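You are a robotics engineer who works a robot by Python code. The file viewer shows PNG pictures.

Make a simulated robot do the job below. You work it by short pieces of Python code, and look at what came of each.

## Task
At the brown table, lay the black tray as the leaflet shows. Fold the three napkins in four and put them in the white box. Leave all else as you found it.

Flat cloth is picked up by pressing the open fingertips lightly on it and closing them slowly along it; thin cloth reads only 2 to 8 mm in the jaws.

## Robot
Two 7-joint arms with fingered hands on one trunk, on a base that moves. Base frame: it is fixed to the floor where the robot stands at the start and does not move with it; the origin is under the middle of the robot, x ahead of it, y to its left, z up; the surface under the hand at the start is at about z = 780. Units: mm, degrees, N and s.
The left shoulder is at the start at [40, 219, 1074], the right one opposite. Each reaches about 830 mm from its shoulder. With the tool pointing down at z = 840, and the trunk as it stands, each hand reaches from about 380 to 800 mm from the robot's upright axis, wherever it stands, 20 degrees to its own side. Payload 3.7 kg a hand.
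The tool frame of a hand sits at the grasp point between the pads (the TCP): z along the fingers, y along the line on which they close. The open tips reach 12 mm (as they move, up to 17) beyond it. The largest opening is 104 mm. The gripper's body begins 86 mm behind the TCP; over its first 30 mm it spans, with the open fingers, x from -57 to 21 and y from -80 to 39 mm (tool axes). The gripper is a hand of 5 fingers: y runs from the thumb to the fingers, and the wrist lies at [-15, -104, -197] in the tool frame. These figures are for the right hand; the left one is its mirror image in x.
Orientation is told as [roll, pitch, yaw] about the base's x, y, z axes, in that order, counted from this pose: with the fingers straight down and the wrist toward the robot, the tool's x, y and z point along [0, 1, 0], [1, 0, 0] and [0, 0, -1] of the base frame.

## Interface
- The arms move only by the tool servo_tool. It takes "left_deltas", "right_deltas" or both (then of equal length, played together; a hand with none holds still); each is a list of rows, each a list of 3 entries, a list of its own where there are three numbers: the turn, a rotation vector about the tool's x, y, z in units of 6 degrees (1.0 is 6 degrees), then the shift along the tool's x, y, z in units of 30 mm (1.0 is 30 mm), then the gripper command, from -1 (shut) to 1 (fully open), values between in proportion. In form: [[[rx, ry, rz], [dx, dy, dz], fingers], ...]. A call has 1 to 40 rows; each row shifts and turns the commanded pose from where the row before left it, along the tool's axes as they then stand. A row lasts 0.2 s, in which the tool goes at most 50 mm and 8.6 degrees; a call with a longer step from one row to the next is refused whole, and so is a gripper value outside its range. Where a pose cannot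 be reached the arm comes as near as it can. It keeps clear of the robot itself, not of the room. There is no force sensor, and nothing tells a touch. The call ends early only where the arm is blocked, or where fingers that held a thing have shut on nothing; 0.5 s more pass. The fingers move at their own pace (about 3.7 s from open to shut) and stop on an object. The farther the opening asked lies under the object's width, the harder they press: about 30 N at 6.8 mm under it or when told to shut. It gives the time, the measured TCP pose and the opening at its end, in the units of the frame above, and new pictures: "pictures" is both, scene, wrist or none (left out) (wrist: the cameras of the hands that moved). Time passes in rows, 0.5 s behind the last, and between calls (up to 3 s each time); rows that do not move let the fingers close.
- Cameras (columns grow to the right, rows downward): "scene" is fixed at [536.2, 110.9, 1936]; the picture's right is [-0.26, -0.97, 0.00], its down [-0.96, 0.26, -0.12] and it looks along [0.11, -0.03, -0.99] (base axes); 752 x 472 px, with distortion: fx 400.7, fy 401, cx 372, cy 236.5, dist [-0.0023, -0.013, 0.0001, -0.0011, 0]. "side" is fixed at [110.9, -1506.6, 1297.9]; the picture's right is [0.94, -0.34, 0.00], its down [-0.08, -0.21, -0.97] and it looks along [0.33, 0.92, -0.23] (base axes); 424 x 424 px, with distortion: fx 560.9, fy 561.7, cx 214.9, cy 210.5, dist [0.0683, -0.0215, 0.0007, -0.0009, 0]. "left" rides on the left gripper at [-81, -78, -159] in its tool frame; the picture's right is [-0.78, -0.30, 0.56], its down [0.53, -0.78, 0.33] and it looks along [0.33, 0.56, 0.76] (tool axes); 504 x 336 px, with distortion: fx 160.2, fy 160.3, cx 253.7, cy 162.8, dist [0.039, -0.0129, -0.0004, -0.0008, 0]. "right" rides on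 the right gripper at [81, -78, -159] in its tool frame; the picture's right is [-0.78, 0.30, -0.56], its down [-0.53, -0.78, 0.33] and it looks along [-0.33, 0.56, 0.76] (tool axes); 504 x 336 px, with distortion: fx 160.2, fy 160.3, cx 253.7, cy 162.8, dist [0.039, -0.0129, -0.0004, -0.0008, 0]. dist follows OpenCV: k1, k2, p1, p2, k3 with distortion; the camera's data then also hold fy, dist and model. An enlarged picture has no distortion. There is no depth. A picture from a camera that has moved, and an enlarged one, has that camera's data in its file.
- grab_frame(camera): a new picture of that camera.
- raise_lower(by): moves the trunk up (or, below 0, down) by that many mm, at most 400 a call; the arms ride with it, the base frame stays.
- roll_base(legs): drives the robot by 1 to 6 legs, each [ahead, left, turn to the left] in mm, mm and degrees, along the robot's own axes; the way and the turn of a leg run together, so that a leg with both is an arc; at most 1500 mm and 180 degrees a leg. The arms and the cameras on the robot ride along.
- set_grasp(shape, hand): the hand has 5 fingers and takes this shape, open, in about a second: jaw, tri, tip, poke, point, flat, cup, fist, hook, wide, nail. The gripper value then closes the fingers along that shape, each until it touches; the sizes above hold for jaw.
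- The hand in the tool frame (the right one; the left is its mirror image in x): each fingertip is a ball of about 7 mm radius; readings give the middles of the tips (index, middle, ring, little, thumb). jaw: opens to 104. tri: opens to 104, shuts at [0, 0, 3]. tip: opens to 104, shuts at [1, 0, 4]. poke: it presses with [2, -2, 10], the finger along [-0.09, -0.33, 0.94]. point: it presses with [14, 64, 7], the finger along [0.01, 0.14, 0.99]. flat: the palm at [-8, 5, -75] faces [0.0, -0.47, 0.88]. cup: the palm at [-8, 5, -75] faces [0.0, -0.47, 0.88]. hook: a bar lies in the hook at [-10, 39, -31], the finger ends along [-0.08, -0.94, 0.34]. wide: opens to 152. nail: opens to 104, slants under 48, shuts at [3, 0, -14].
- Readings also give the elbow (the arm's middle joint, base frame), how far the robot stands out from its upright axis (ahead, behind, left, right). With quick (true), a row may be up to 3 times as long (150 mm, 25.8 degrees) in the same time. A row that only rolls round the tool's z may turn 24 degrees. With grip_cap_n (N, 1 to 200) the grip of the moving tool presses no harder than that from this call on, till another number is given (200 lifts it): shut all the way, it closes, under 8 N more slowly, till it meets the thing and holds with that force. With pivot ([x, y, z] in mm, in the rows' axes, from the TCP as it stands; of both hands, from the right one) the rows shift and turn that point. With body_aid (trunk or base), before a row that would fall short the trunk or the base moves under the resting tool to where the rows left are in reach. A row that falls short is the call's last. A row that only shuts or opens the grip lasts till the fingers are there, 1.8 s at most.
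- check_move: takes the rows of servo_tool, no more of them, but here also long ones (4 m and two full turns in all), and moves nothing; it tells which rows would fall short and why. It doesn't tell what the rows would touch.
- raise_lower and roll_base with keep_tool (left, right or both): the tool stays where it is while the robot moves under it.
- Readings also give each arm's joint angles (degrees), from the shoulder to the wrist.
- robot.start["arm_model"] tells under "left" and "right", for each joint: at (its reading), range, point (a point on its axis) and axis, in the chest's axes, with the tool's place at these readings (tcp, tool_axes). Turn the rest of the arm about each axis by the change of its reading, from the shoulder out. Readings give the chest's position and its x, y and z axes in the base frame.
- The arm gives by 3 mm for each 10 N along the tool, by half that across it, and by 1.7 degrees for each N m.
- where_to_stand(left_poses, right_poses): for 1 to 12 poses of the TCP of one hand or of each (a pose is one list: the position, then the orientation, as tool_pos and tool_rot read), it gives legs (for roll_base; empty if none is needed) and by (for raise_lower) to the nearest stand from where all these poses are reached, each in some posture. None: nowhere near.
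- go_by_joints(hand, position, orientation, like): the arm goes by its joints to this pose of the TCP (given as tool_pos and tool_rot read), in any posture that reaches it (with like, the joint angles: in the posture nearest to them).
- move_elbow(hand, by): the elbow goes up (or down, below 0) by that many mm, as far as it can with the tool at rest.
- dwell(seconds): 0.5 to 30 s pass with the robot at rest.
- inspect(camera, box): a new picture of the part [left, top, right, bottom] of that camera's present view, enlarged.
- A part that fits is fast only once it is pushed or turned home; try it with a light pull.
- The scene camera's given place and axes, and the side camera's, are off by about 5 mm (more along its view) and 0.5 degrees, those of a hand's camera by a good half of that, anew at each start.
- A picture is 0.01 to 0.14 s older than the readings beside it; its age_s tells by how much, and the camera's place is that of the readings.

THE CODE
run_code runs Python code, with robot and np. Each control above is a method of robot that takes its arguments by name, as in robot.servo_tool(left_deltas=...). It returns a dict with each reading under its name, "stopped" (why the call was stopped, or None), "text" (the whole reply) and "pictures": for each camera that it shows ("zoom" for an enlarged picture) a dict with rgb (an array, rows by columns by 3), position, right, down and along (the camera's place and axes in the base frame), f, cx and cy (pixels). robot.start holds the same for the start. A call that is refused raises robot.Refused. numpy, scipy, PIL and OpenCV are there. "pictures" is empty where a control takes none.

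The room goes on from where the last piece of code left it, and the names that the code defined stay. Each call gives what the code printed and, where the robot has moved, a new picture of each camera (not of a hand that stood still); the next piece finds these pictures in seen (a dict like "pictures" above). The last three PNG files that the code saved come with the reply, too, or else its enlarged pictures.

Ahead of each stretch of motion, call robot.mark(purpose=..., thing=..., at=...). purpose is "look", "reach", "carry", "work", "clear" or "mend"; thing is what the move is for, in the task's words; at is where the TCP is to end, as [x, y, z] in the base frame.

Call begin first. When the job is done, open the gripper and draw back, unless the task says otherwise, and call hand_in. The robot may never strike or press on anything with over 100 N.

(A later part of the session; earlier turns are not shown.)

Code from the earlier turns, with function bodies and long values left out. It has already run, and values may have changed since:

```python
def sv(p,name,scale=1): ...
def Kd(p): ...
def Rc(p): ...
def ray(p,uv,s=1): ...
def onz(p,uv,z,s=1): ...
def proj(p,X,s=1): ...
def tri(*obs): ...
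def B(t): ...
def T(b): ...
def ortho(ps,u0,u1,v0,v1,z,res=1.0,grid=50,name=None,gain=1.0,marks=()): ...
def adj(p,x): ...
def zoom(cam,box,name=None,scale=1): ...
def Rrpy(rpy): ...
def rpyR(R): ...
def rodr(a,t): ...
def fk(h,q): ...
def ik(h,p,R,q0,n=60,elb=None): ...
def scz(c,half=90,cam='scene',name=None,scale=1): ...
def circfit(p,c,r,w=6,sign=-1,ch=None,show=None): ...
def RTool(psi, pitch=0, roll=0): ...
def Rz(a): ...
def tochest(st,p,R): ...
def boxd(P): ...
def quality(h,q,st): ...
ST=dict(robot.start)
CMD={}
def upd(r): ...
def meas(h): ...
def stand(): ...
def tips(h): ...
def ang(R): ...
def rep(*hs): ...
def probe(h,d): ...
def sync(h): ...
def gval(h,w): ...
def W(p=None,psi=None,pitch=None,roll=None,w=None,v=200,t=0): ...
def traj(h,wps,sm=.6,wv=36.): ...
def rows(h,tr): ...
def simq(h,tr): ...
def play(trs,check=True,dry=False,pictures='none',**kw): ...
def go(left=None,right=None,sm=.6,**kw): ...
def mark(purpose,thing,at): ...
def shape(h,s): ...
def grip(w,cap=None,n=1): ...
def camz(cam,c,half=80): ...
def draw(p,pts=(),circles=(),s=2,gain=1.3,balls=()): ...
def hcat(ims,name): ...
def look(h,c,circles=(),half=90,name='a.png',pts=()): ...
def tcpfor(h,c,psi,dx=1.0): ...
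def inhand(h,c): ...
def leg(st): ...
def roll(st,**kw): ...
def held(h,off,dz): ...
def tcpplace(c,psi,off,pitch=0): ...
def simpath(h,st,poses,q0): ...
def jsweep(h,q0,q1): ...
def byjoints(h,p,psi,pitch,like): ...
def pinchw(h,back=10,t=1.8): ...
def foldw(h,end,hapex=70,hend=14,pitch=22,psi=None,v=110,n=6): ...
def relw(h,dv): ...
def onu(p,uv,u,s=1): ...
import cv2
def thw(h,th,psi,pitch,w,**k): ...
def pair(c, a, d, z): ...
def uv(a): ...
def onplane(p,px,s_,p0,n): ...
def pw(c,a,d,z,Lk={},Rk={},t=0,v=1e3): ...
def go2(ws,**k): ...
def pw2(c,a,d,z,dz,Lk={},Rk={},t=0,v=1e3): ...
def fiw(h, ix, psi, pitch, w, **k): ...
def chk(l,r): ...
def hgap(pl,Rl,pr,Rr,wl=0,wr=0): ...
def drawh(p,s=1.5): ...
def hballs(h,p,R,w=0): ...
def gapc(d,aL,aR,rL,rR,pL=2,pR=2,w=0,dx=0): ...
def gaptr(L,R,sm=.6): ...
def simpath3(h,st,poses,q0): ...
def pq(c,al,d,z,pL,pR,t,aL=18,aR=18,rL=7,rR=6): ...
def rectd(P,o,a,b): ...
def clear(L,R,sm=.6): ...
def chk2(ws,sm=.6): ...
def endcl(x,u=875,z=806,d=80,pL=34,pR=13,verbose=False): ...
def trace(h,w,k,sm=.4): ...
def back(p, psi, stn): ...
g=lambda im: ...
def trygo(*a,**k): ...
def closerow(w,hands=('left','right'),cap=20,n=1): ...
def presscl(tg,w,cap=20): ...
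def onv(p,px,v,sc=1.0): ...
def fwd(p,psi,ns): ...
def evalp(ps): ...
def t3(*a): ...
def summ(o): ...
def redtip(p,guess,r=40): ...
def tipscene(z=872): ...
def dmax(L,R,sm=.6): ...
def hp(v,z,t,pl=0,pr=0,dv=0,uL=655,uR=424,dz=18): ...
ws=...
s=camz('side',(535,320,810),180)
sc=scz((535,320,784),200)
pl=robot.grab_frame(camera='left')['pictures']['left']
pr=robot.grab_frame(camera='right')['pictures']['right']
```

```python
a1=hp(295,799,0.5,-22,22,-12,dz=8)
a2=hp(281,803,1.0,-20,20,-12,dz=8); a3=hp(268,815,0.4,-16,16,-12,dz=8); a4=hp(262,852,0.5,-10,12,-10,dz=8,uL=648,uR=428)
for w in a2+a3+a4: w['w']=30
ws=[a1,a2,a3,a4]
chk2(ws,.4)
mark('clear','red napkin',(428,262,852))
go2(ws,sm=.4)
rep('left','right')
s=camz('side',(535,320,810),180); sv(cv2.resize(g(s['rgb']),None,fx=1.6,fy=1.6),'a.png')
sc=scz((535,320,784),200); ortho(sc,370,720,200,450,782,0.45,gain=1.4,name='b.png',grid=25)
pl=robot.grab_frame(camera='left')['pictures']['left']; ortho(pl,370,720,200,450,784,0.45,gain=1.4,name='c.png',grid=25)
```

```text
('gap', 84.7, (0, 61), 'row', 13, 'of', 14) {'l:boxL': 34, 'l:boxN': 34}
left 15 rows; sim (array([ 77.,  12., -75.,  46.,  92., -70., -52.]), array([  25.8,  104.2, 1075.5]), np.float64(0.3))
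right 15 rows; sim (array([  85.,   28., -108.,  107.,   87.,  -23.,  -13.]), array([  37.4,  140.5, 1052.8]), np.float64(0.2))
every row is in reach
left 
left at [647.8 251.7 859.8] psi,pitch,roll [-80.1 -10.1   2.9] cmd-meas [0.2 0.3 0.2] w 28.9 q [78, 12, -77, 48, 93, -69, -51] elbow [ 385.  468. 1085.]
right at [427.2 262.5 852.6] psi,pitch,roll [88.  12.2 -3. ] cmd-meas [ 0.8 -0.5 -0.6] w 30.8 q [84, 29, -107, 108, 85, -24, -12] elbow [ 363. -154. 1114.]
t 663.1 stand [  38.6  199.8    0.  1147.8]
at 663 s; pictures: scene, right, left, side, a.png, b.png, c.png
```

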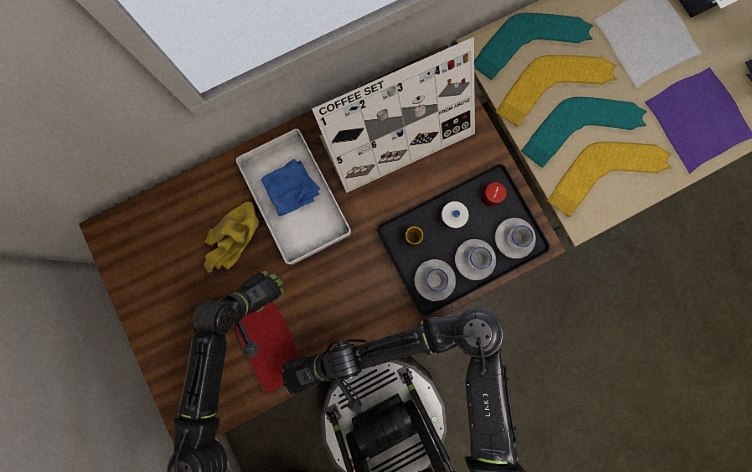

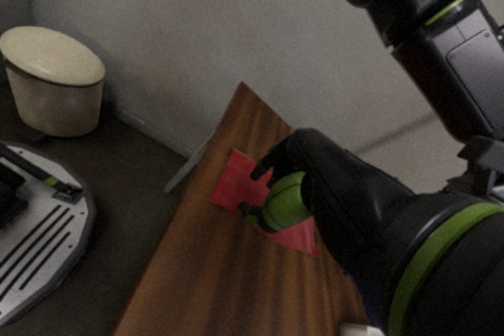

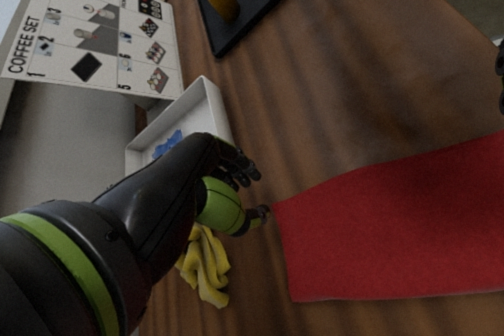

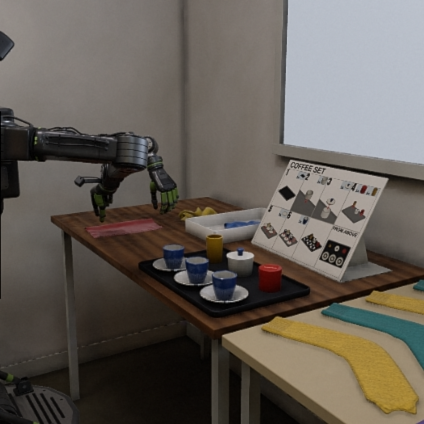

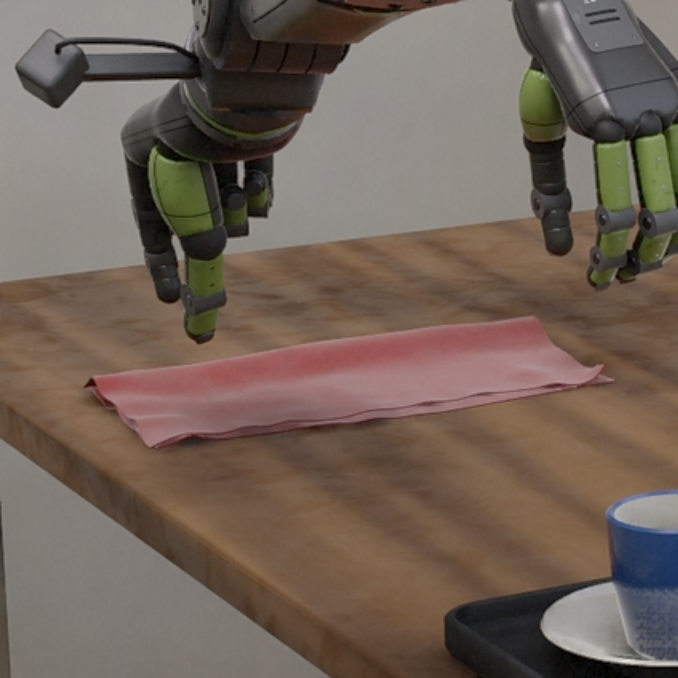

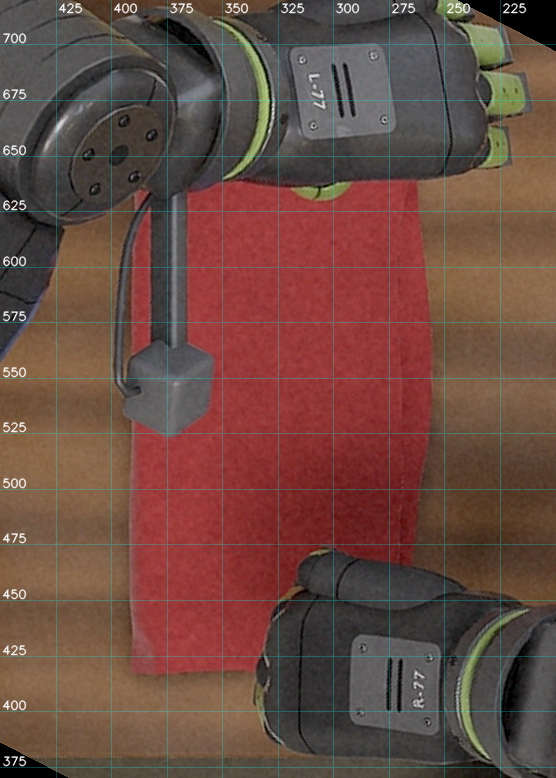

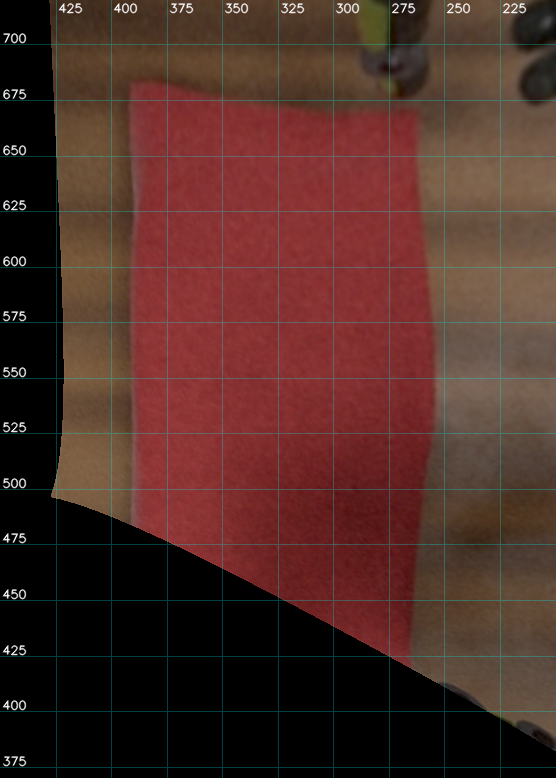

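```python
mark('reach','red napkin',(542,366,791))
shape('right','jaw')
L=[W((600,330,858),-48,0,0,w=52,t=1.0),W((546,368,826),-11,0,0,w=70,t=1.1),W((542,366,808),-7,0.3,0,t=0.5),W((542,366,790.5),t=0.6)]
R=[W((455,190,856),60,6,0,w=80,t=1.0),W((535,190,850),14,0,0,w=56,t=1.4)]
print(gaptr(L,R,.5),clear(L,R,.5)); go(left=L,right=R,sm=.5,dry=True)
st=stand()
for o in simpath3('left',st,[(648,252,860,-80,-10,3),(542,366,791,-7,0,0),(542,368,805,-15,-23,-12),(542,368,925,-14,-17,-9)],ST['left_joint angles']): print('  ',o)
for o in simpath3('right',st,[(427,262,852,88,12,-3),(535,190,850,14,0,0),(542,290,787,8,0,0),(542,292,918,12,8,6)],ST['right_joint angles']): print('  ',o)
```

```text
('gap', 21.7, (0, 0), 'row', 13, 'of', 19) {}
left 19 rows; sim (array([ 58.,  47., -80., 107.,  33., -63.,  63.]), array([  35.7,  121.1, 1030.7]), np.float64(0.2))
right 19 rows; sim (array([ 77.,  24., -93., 103.,  41., -71.,  74.]), array([  28.6,  140.8, 1080.3]), np.float64(0.2))
every row is in reach
left 
   ([77, 12, -77, 46, 93, -69, -52], [35, 119], [385, 464, 1084], 0.1)
   ([60, 47, -82, 106, 34, -62, 63], [38, 170], [279, 635, 1036], 0.1)
   ([68, 42, -80, 85, 76, -66, 34], [49, 163], [311, 613, 1058], 0.0)
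   ([79, 46, -76, 97, 77, -76, 40], [39, 172], [308, 632, 1108], 0.0)
   ([84, 28, -107, 107, 86, -24, -13], [37, 149], [364, -154, 1113], 0.1)
   ([76, 24, -92, 103, 40, -72, 73], [41, 141], [365, -133, 1075], 0.2)
   ([69, 4, -95, 82, 33, -73, 81], [27, 102], [374, -21, 1034], 0.0)
   ([79, 11, -87, 98, 36, -76, 81], [34, 120], [387, -61, 1087], 0.0)
at 664 s; pictures: scene, right, side
```

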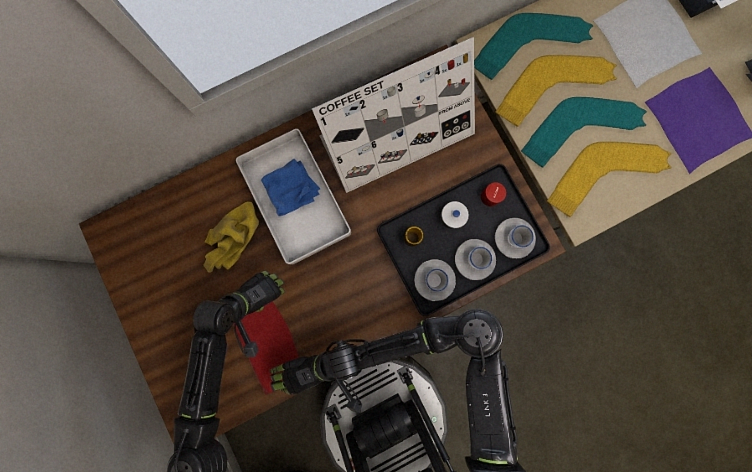

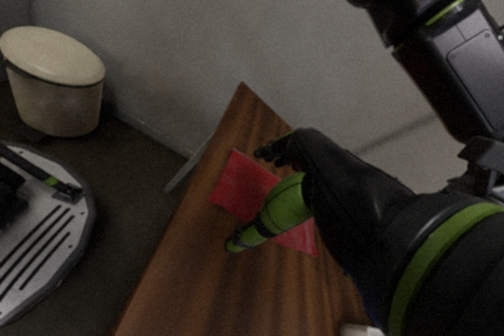

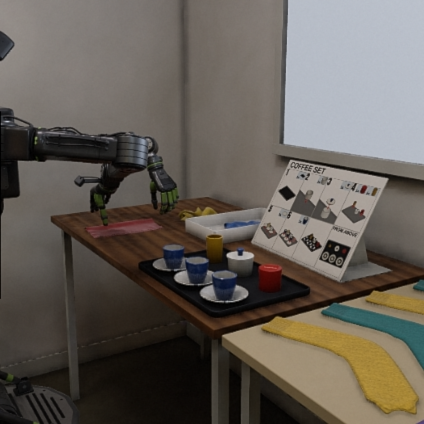

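```python
R=[W((455,185,856),60,6,0,w=80,t=1.0),W((535,180,850),14,0,0,w=56,t=1.4)]
trygo(left=L,right=R,sm=.5,grip_cap_n=22)
rep('left','right'); print(tips('left')); print(ST['left_fingertips'])
pl=robot.grab_frame(camera='left')['pictures']['left']; pr=robot.grab_frame(camera='right')['pictures']['right']
ortho(pl,370,720,200,450,784,0.5,gain=1.5,name='a.png',grid=25,marks=[x[:2] for x in tips('left')]); ortho(pr,370,720,200,450,784,0.5,gain=1.5,name='b.png',grid=25,marks=[x[:2] for x in tips('left')])
sc=scz((535,320,784),200); ortho(sc,370,720,200,450,784,0.5,gain=1.4,name='c.png',grid=25,marks=[x[:2] for x in tips('left')])
```

```text
left at [541.6 365.8 794.7] psi,pitch,roll [-6.7  0.8 -0.1] cmd-meas [ 0.4  0.2 -4.2] w 69.9 q [59, 47, -80, 108, 32, -64, 64] elbow [ 277.  637. 1030.]
right at [535.2 180.5 850.3] psi,pitch,roll [13.9 -0.  -0.1] cmd-meas [-0.2 -0.5 -0.3] w 56.7 q [77, 26, -93, 105, 41, -71, 73] elbow [ 362. -142. 1082.]
t 670.9 stand [  38.6  199.8    0.  1147.2]
[[583.2 356.8 791.7]
 [583.8 371.2 792. ]
 [586.4 387.4 794. ]
 [590.4 402.7 808.3]
 [498.8 371.2 791. ]]
[[-4.1, 42.3, 3.6], [10.3, 41.2, 3.3], [26.7, 41.9, 1.2], [42.3, 44.3, -13.1], [0.4, -43.2, 3.1]]
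at 671 s; pictures: scene, right, left, side, a.png, b.png, c.png
```

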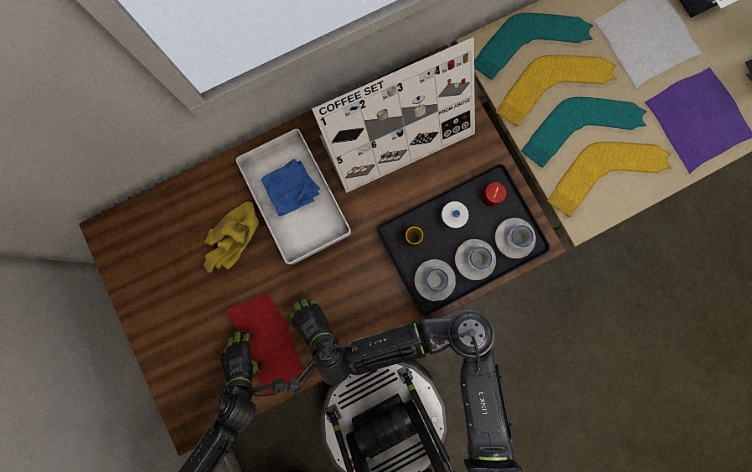

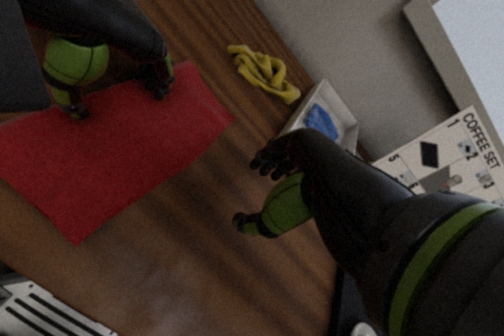

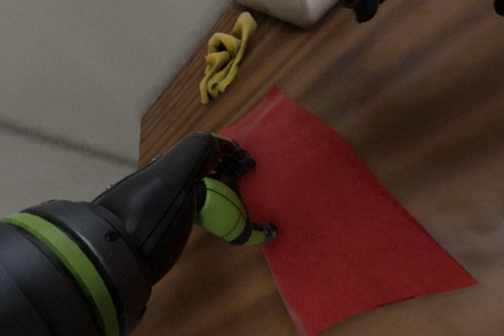

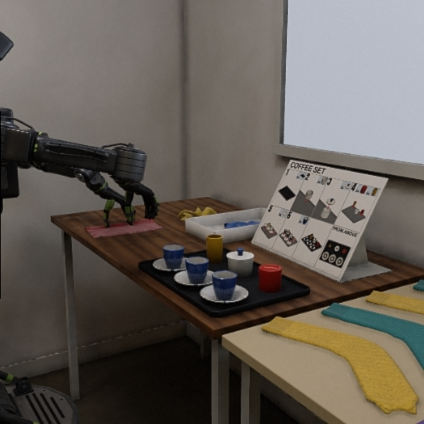

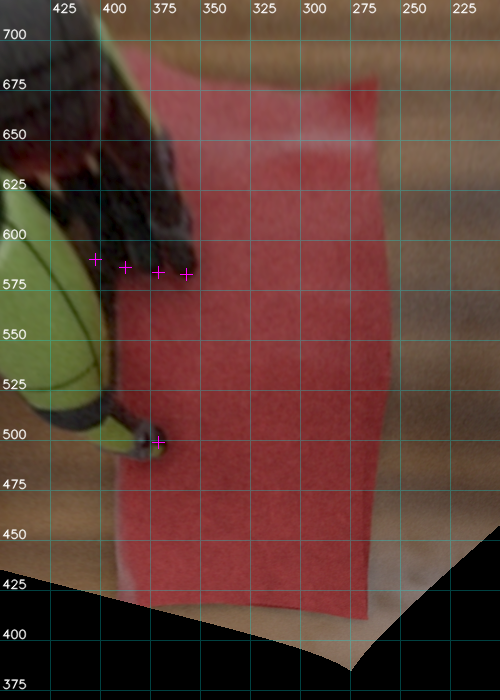

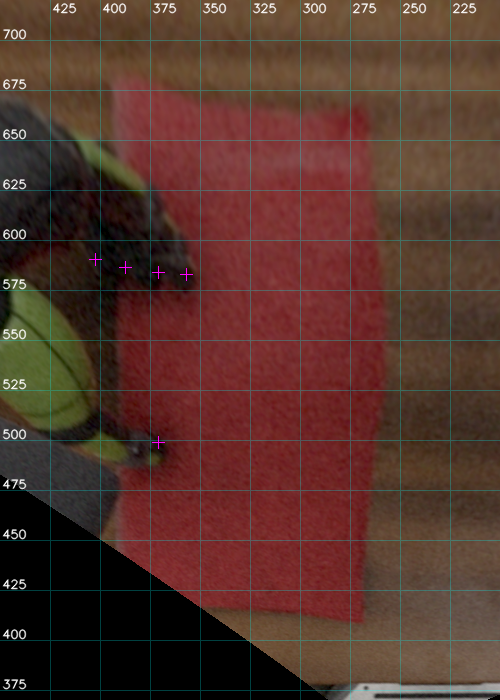

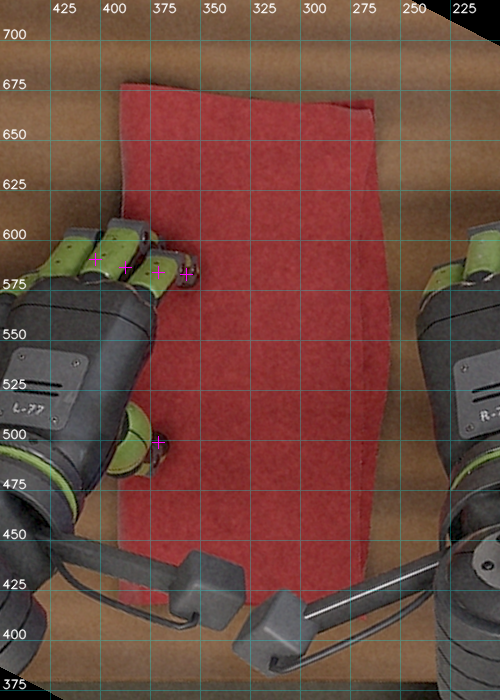

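```python
presscl({'left':((542,366,789.7),-7,0.9,0)},34,cap=22)
rep('left'); print(tips('left'))
sc=scz((535,320,784),200); ortho(sc,370,720,200,450,784,0.5,gain=1.4,name='a.png',grid=25,marks=[x[:2] for x in tips('left')])
pr=robot.grab_frame(camera='right')['pictures']['right']; ortho(pr,370,720,200,450,784,0.5,gain=1.5,name='b.png',grid=25,marks=[x[:2] for x in tips('left')])
```

```text
left at [541.8 365.2 792.4] psi,pitch,roll [-6.7  1.1 -0.1] cmd-meas [ 0.2  0.8 -2.7] w 20.0 q [58, 47, -80, 108, 31, -64, 64] elbow [ 276.  637. 1028.]
t 672.6 stand [  38.7  199.7    0.  1147.1]
[[550.4 359.2 791.2]
 [555.4 374.5 790.9]
 [556.6 390.2 791.5]
 [560.7 405.8 804.4]
 [534.4 365.2 792.8]]
at 673 s; pictures: scene, left, side, a.png, b.png
```

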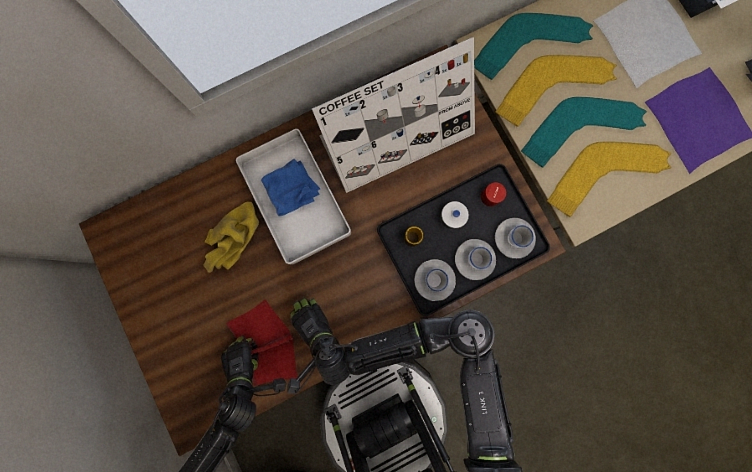

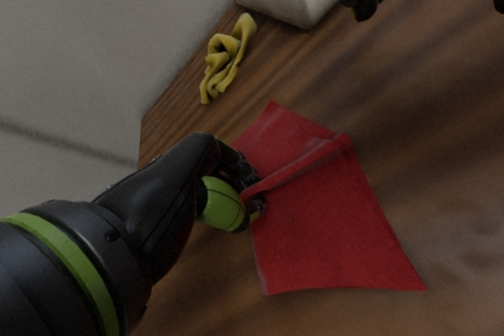

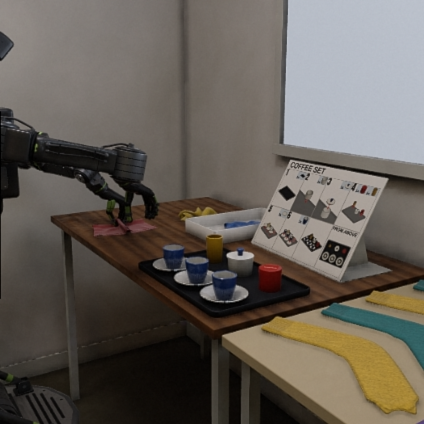

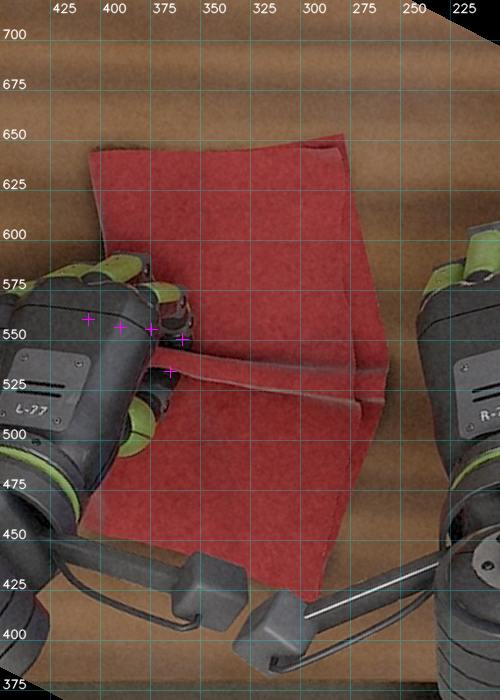

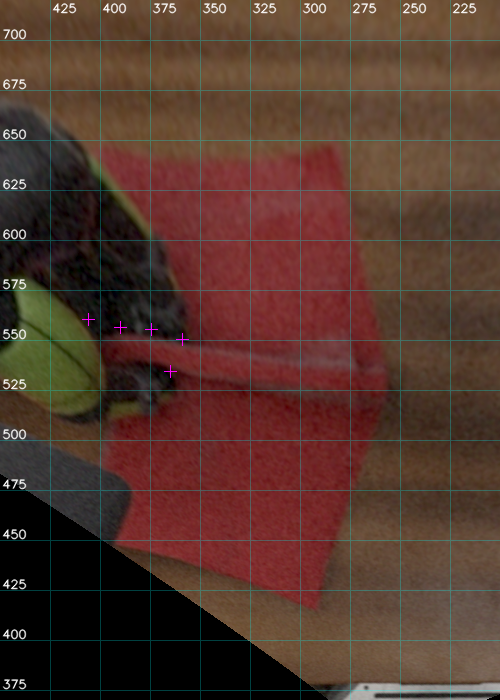

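```python
presscl({'left':((542,366,789.7),-7,0.9,0)},0,cap=14)
rep('left'); print(ST['left_fingertips'])
L=[W((542,367,803),-15,-23,-12,t=1.2)]
R=[W(t=0.5),W((529,262,836),9,0,0,w=46,t=1.0),W((528,293,818),7,0,0,t=0.6),W((528,293,786.3),t=0.7)]
print(gaptr(L,R,.4))
mark('reach','red napkin',(528,293,787))
trygo(left=L,right=R[:2],sm=.4)
rep('left','right')
sc=scz((535,320,784),200); ortho(sc,370,720,200,450,784,0.5,gain=1.4,name='a.png',grid=25,marks=[x[:2] for x in tips('left')])
pr=robot.grab_frame(camera='right')['pictures']['right']; ortho(pr,370,720,200,450,784,0.5,gain=1.5,name='b.png',grid=25,marks=[x[:2] for x in tips('left')])
pl=robot.grab_frame(camera='left')['pictures']['left']; ortho(pl,370,720,200,450,784,0.5,gain=1.5,name='c.png',grid=25,marks=[x[:2] for x in tips('left')])
```

```text
left at [541.6 365.3 793.6] psi,pitch,roll [-6.7  1.2 -0.2] cmd-meas [ 0.4  0.7 -3.9] w 7.8 q [58, 47, -80, 108, 32, -64, 64] elbow [ 276.  637. 1029.]
t 674.0 stand [  38.6  199.8    0.  1147.2]
[[-6.2, 5.4, 3.1], [11.2, 6.3, 1.6], [27.0, 3.7, -0.1], [43.0, 5.7, -11.3], [-1.5, -8.9, 1.4]]
('gap', 26.4, (13, 13), 'row', 14, 'of', 16)
left at [540.6 366.4 802.1] psi,pitch,roll [-14.7 -22.9 -11.9] cmd-meas [1.4 0.6 0.9] w 0.0 q [67, 41, -79, 87, 74, -67, 36] elbow [ 309.  615. 1052.]
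right at [529.4 262.4 835.7] psi,pitch,roll [ 8.9 -0.1  0. ] cmd-meas [-0.4 -0.4  0.3] w 46.7 q [75, 11, -94, 95, 38, -78, 82] elbow [ 381.  -58. 1066.]
t 677.1 stand [  38.6  199.8    0.  1147.2]
at 677 s; pictures: scene, right, left, side, a.png, b.png, c.png
```

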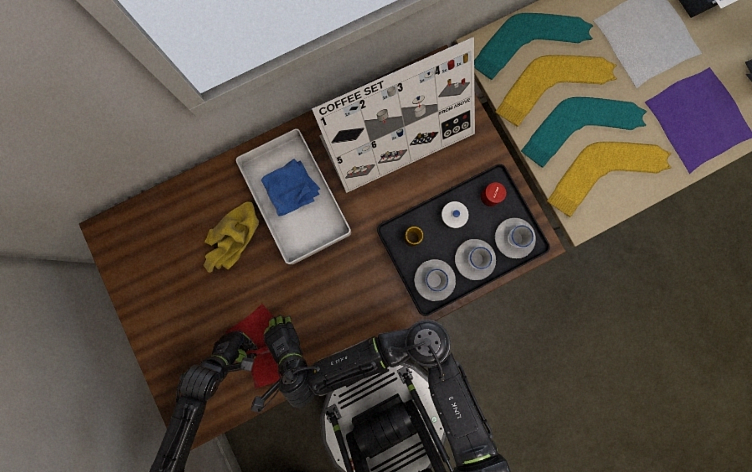

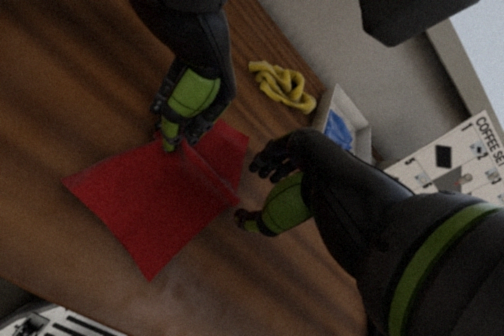

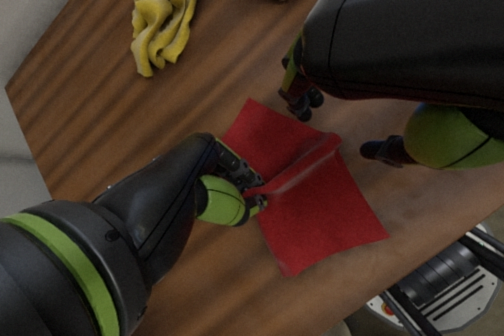

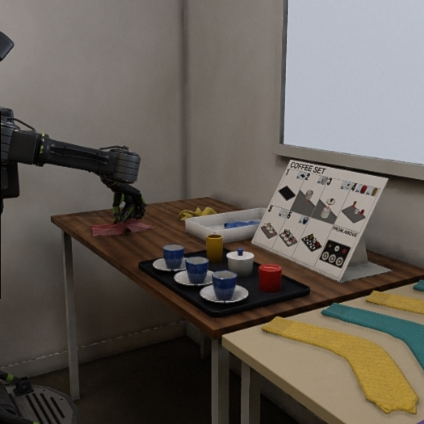

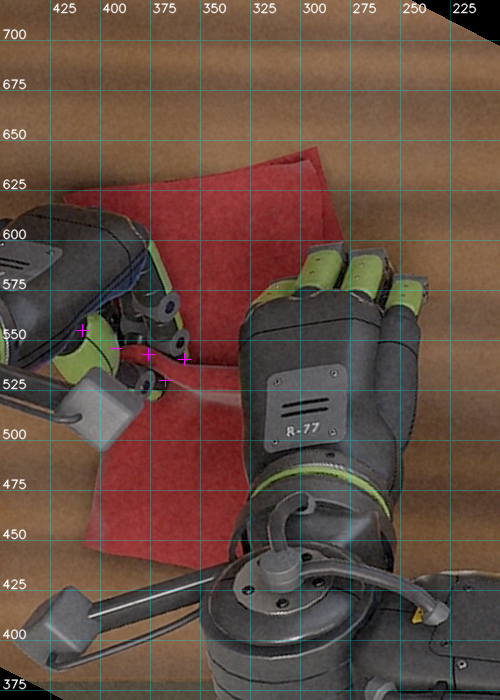

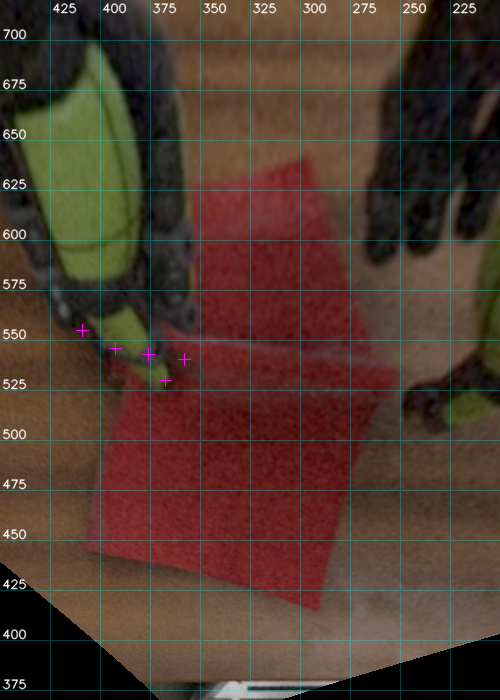

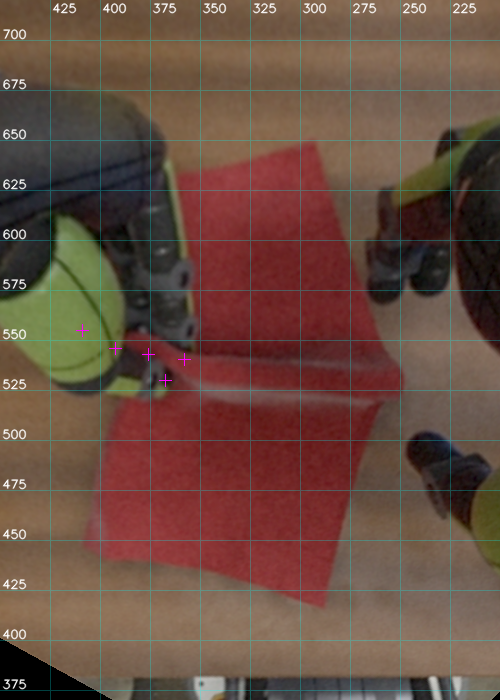

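```python
R=[W((528,295,820),7,0,0,w=44,t=0.6),W((528,295,786.3),t=0.7)]
print(gaptr(None,R,.4))
trygo(right=R,sm=.4,grip_cap_n=20)
rep('right'); print(tips('right'))
presscl({'right':((528,295,785.3),7,0,0)},0,cap=14)
rep('left','right'); print(ST['right_fingertips'])
sc=scz((535,320,784),200); ortho(sc,370,720,200,450,784,0.5,gain=1.4,name='a.png',grid=25,marks=[x[:2] for x in tips('left')]+[x[:2] for x in tips('right')])
b=camz('right',(535,320,790),110); a=camz('left',(535,320,790),110); s=camz('side',(535,320,800),110)
hcat([g(a['rgb']),g(b['rgb']),g(s['rgb'])],'b.png')
```

```text
('gap', 24.6, (13, 13), 'row', 7, 'of', 9)
right at [529.  296.  789.1] psi,pitch,roll [7.1 0.2 0.2] cmd-meas [-1.  -1.  -2.8] w 44.8 q [71, 4, -97, 85, 34, -75, 86] elbow [ 377.  -18. 1041.]
t 679.4 stand [  38.6  199.8    0.  1146.9]
[[557.1 305.2 784.7]
 [559.1 289.2 785.5]
 [561.7 272.9 789.1]
 [565.2 257.5 801.2]
 [498.1 291.9 785.9]]
left at [540.9 366.1 802.1] psi,pitch,roll [-14.7 -22.9 -11.9] cmd-meas [1.1 0.9 0.9] w 0.0 q [67, 41, -79, 86, 74, -67, 35] elbow [ 310.  614. 1052.]
right at [529.4 296.4 789.3] psi,pitch,roll [7.1 0.1 0. ] cmd-meas [-1.4 -1.4 -4. ] w 0.0 q [71, 3, -97, 85, 34, -75, 85] elbow [ 377.  -17. 1041.]
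t 682.3 stand [  38.6  199.8    0.  1147. ]
[[8.8, 1.4, 4.5], [-10.7, 3.0, 4.0], [-26.7, -0.4, -0.4], [-42.6, 1.4, -12.0], [-0.3, -10.1, 2.9]]
at 682 s; pictures: scene, right, side, a.png, b.png
```

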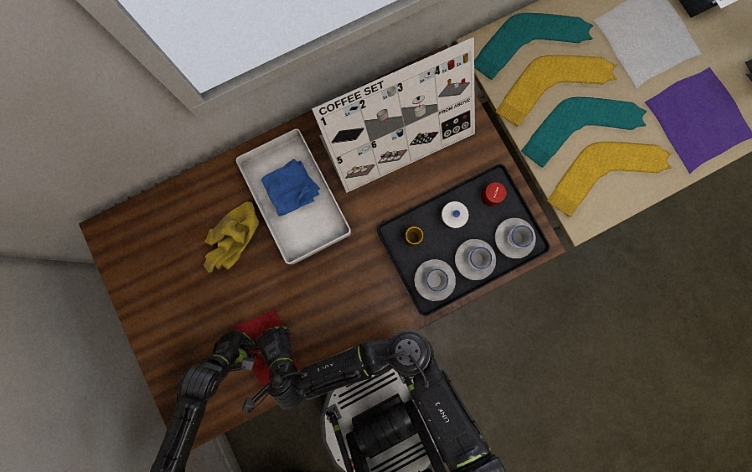

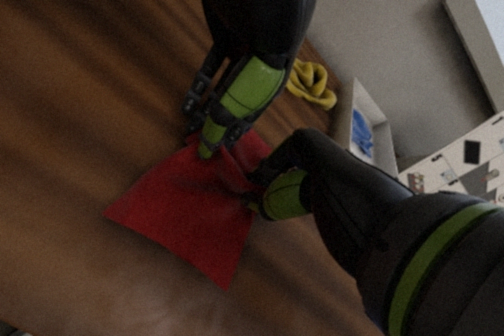

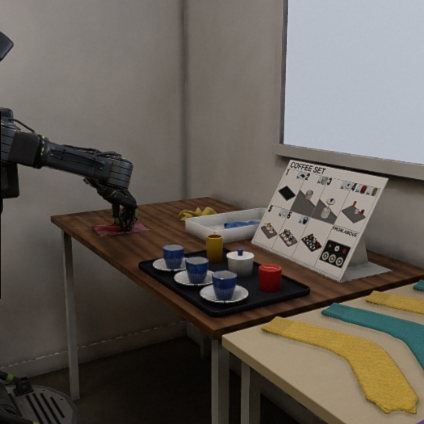

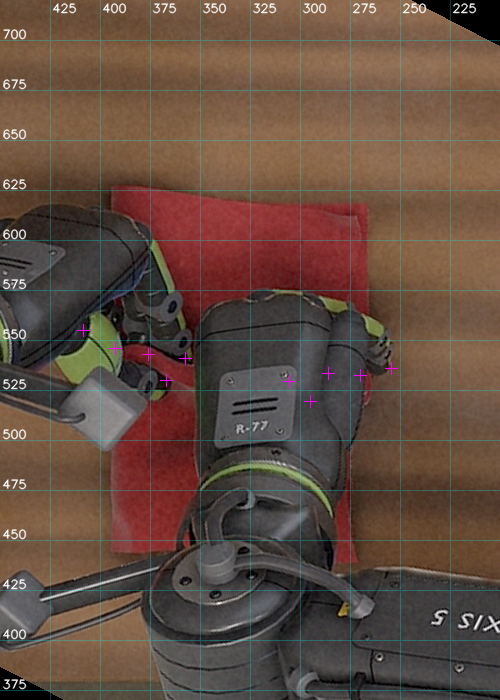

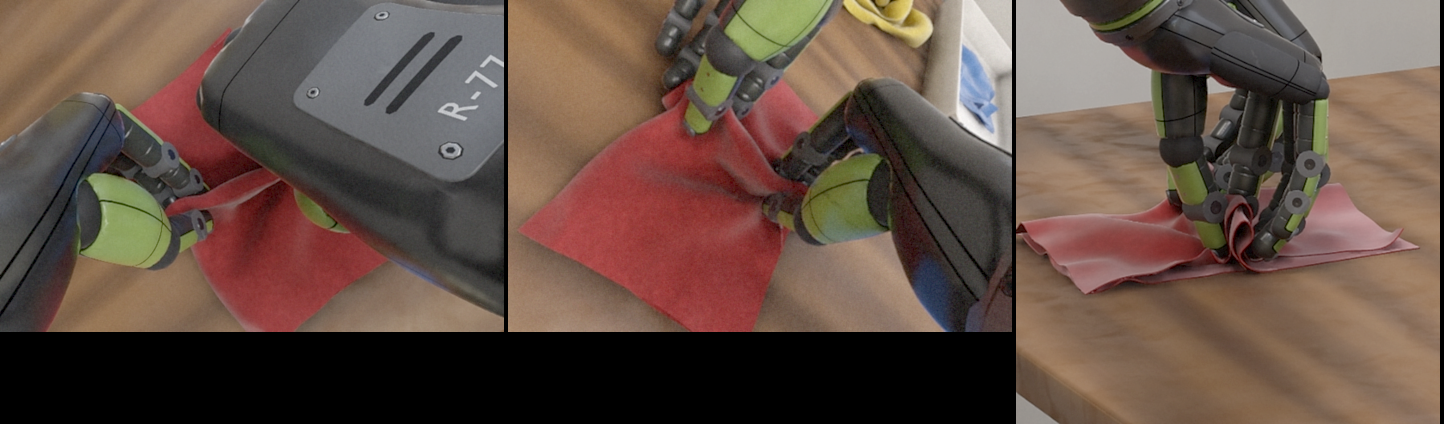

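```python
mark('carry','red napkin',(535,366,923))
L=[W((540,366,816),t=0.6),W((537,366,918),-14,-17,-7,t=1.4)]
R=[W((530,296,807),t=0.6),W((534,296,911),13,8,8,t=1.4)]
print(gaptr(L,R))
trygo(left=L,right=R)
rep('left','right')
s=camz('side',(535,330,865),100); sv(cv2.resize(g(s['rgb']),None,fx=1.6,fy=1.6),'a.png')
b=camz('right',(535,330,865),110); a=camz('left',(535,330,865),110)
hcat([g(a['rgb']),g(b['rgb'])],'b.png')
ns=(205,110,0,1147)
for h in ('left','right'): print(h,fwd(CMD[h][0],ang(CMD[h][1])[0],ns))
```

```text
('gap', 28.1, (13, 13), 'row', 7, 'of', 13)
left at [536.5 365.5 917.5] psi,pitch,roll [-14.  -17.4  -7.1] cmd-meas [0.5 0.5 0.5] w 0.0 q [78, 45, -75, 99, 74, -78, 42] elbow [ 310.  631. 1102.]
right at [534.9 296.2 910.9] psi,pitch,roll [12.7  7.9  7.9] cmd-meas [-0.9 -0.2  0.1] w 0.0 q [79, 12, -88, 101, 36, -74, 83] elbow [ 386.  -67. 1087.]
t 685.4 stand [  38.6  199.8    0.  1147.9]
left (array([703.4, 276.2, 918. ]), np.float64(-13.999999999999998))
right (array([700.4, 206.2, 911. ]), np.float64(13.0))
at 686 s; pictures: scene, right, left, side, a.png, b.png
```

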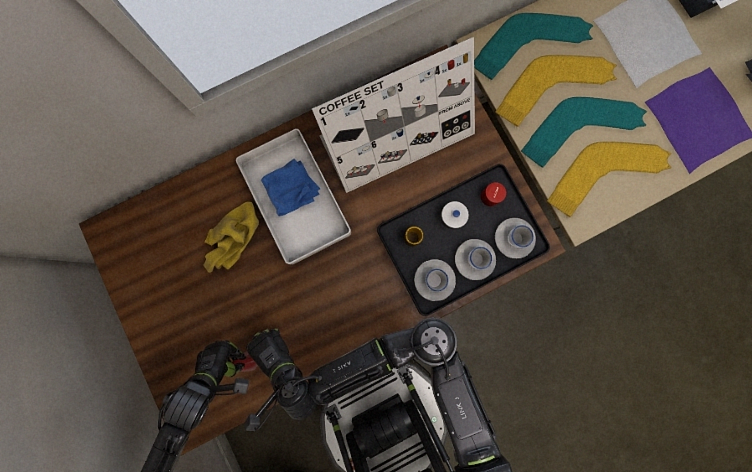

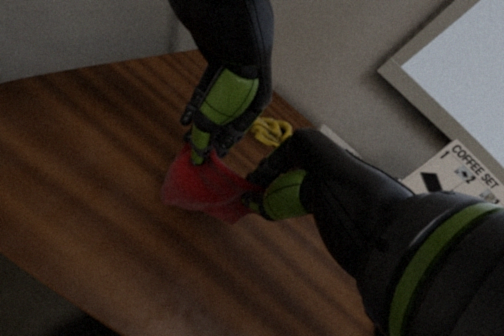

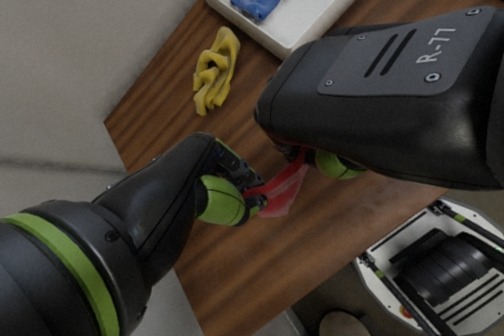

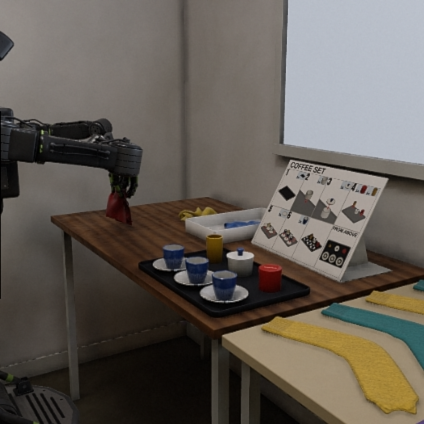

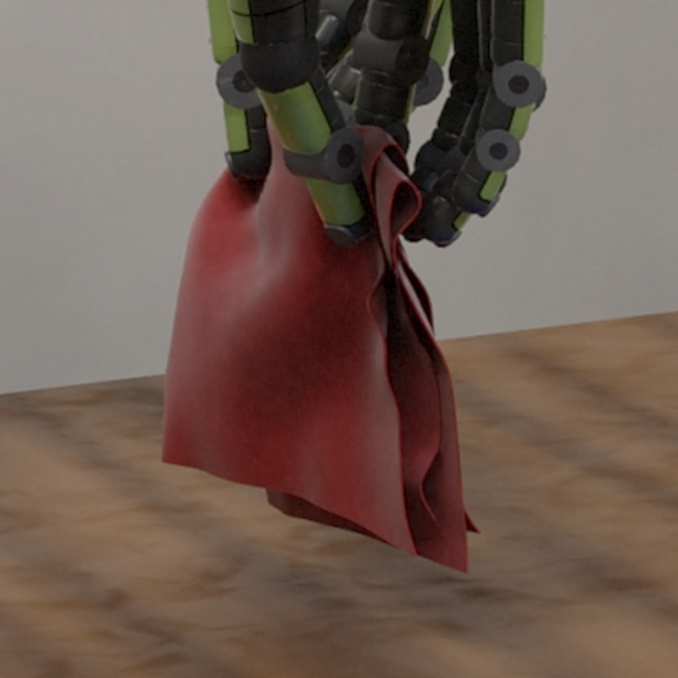

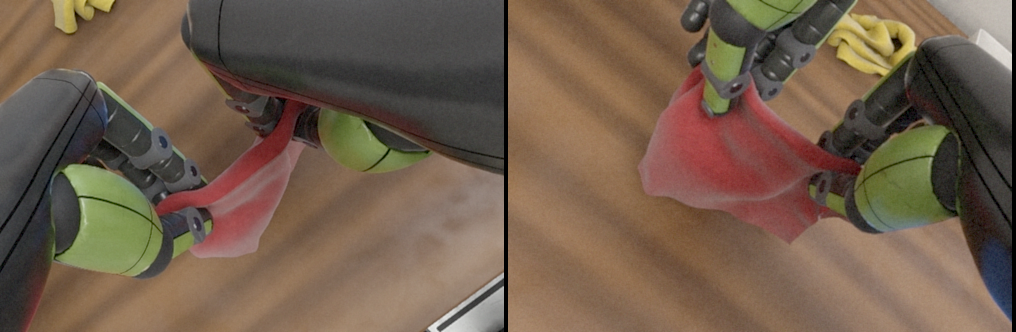

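```python
ns=(205,97,0,1147)
A=dict(aL=13,aR=13,rL=6,rR=8)
c=back((648,75,0),0,ns)[0]
ws=[pq(c[:2],88,70,912,-17,8,1.3,**A)]
chk2(ws)
mark('carry','red napkin',(649,110,915))
go2(ws)
r=roll(ns[:3]); print(r['stopped'])
rep('left','right')
ws=[pq((718,75),88,70,896,-17,8,0.9,**A),pq((758,75),88,70,868,-17,8,0.7,**A),pq((788,75),88,70,845,-17,8,0.6,**A)]
chk2(ws)
evalp([((812,75),88,70,806,-19,5,1,A),((822,75),88,72,816,-17,5,1,A,44)])
```

```text
('gap', 27.4, (13, 13), 'row', 8, 'of', 10) {}
left 10 rows; sim (array([ 79.,  26., -79., 104.,  66., -84.,  65.]), array([  31.1,  141. , 1095.2]), np.float64(0.1))
right 10 rows; sim (array([ 77.,  41., -89., 128.,  34., -73.,  84.]), array([  16.4,  122.4, 1085. ]), np.float64(0.2))
every row is in reach
left 
None
left at [645.  108.1 914.5] psi,pitch,roll [-15.  -17.1  -6.1] cmd-meas [-0.2 -0.5  0.2] w 0.0 q [79, 25, -80, 105, 66, -84, 65] elbow [ 530.  434. 1095.]
right at [643.2  38.7 907.5] psi,pitch,roll [11.2  8.   8.1] cmd-meas [0.1 0.4 0. ] w 0.0 q [77, 42, -89, 128, 34, -73, 84] elbow [ 484. -318. 1091.]
t 691.5 stand [ 197.4   97.3    0.3 1146.6]
('gap', 25.9, (13, 13), 'row', 0, 'of', 14) {'l:boxL': 19, 'l:boxN': 43, 'r:boxR': 19, 'r:boxN': 40}
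left 14 rows; sim (array([ 76.,  11., -80.,  58.,  68., -69.,  36.]), array([  31.6,  116. , 1075.9]), np.float64(0.2))
right 14 rows; sim (array([ 74.,  31., -91.,  90.,  38., -50.,  69.]), array([  17.5,  151. , 1068.9]), np.float64(0.3))
every row is in reach
left 
((812, 75), 88, 70, 806, -19, 5) 25.4 {'l:boxL': 15, 'r:boxR': 10}
((822, 75), 88, 72, 816, -17, 5) 27.1 {'l:boxL': 18, 'r:boxR': 13}
at 692 s; pictures: scene, right, left, side
```

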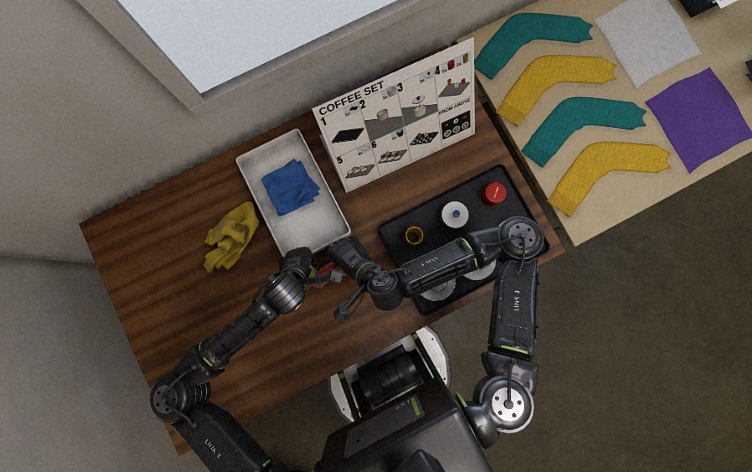

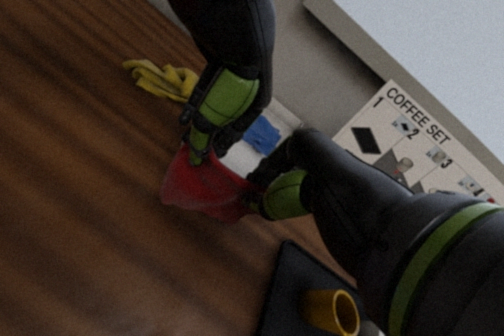

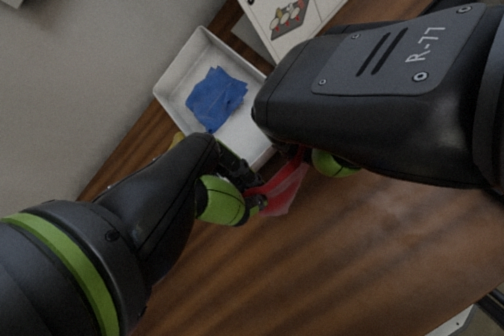

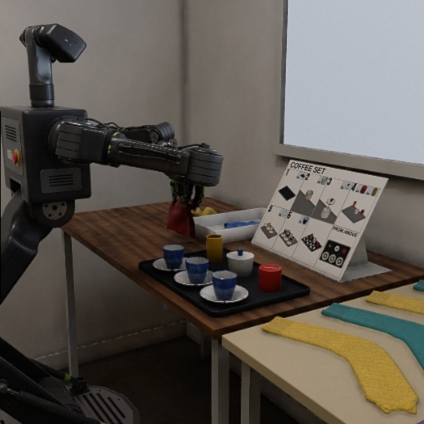

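```python
ws=[pq((718,76),88,70,893,-17,8,0.9,**A),pq((756,77),88,70,866,-17,8,0.7,**A),pq((788,77),88,70,843,-17,7,0.6,**A)]
mark('carry','red napkin',(812,112,809))
go2(ws)
rep('left','right')
s=camz('side',(770,75,830),110); sc=scz((780,75,800),140)
hcat([g(s['rgb']),g(sc['rgb'])],'a.png')
b=camz('right',(760,75,820),120); a=camz('left',(760,75,820),120)
hcat([g(a['rgb']),g(b['rgb'])],'c.png')
ortho(b,690,880,-40,190,787,0.35,grid=25,gain=1.5,name='b.png')
```

```text
left at [789.4 112.7 845.5] psi,pitch,roll [-14.9 -17.   -6.1] cmd-meas [-0.2 -0.7  0.5] w 0.0 q [75, 12, -79, 62, 66, -70, 37] elbow [ 544.  364. 1070.]
right at [786.4  42.1 838.7] psi,pitch,roll [11.1  6.8  7.9] cmd-meas [ 0.4 -0.1  0.3] w 0.0 q [74, 31, -91, 91, 40, -51, 69] elbow [ 512. -267. 1071.]
t 695.2 stand [ 197.4   97.3    0.3 1146.1]
at 695 s; pictures: scene, right, left, side, a.png, c.png, b.png
```

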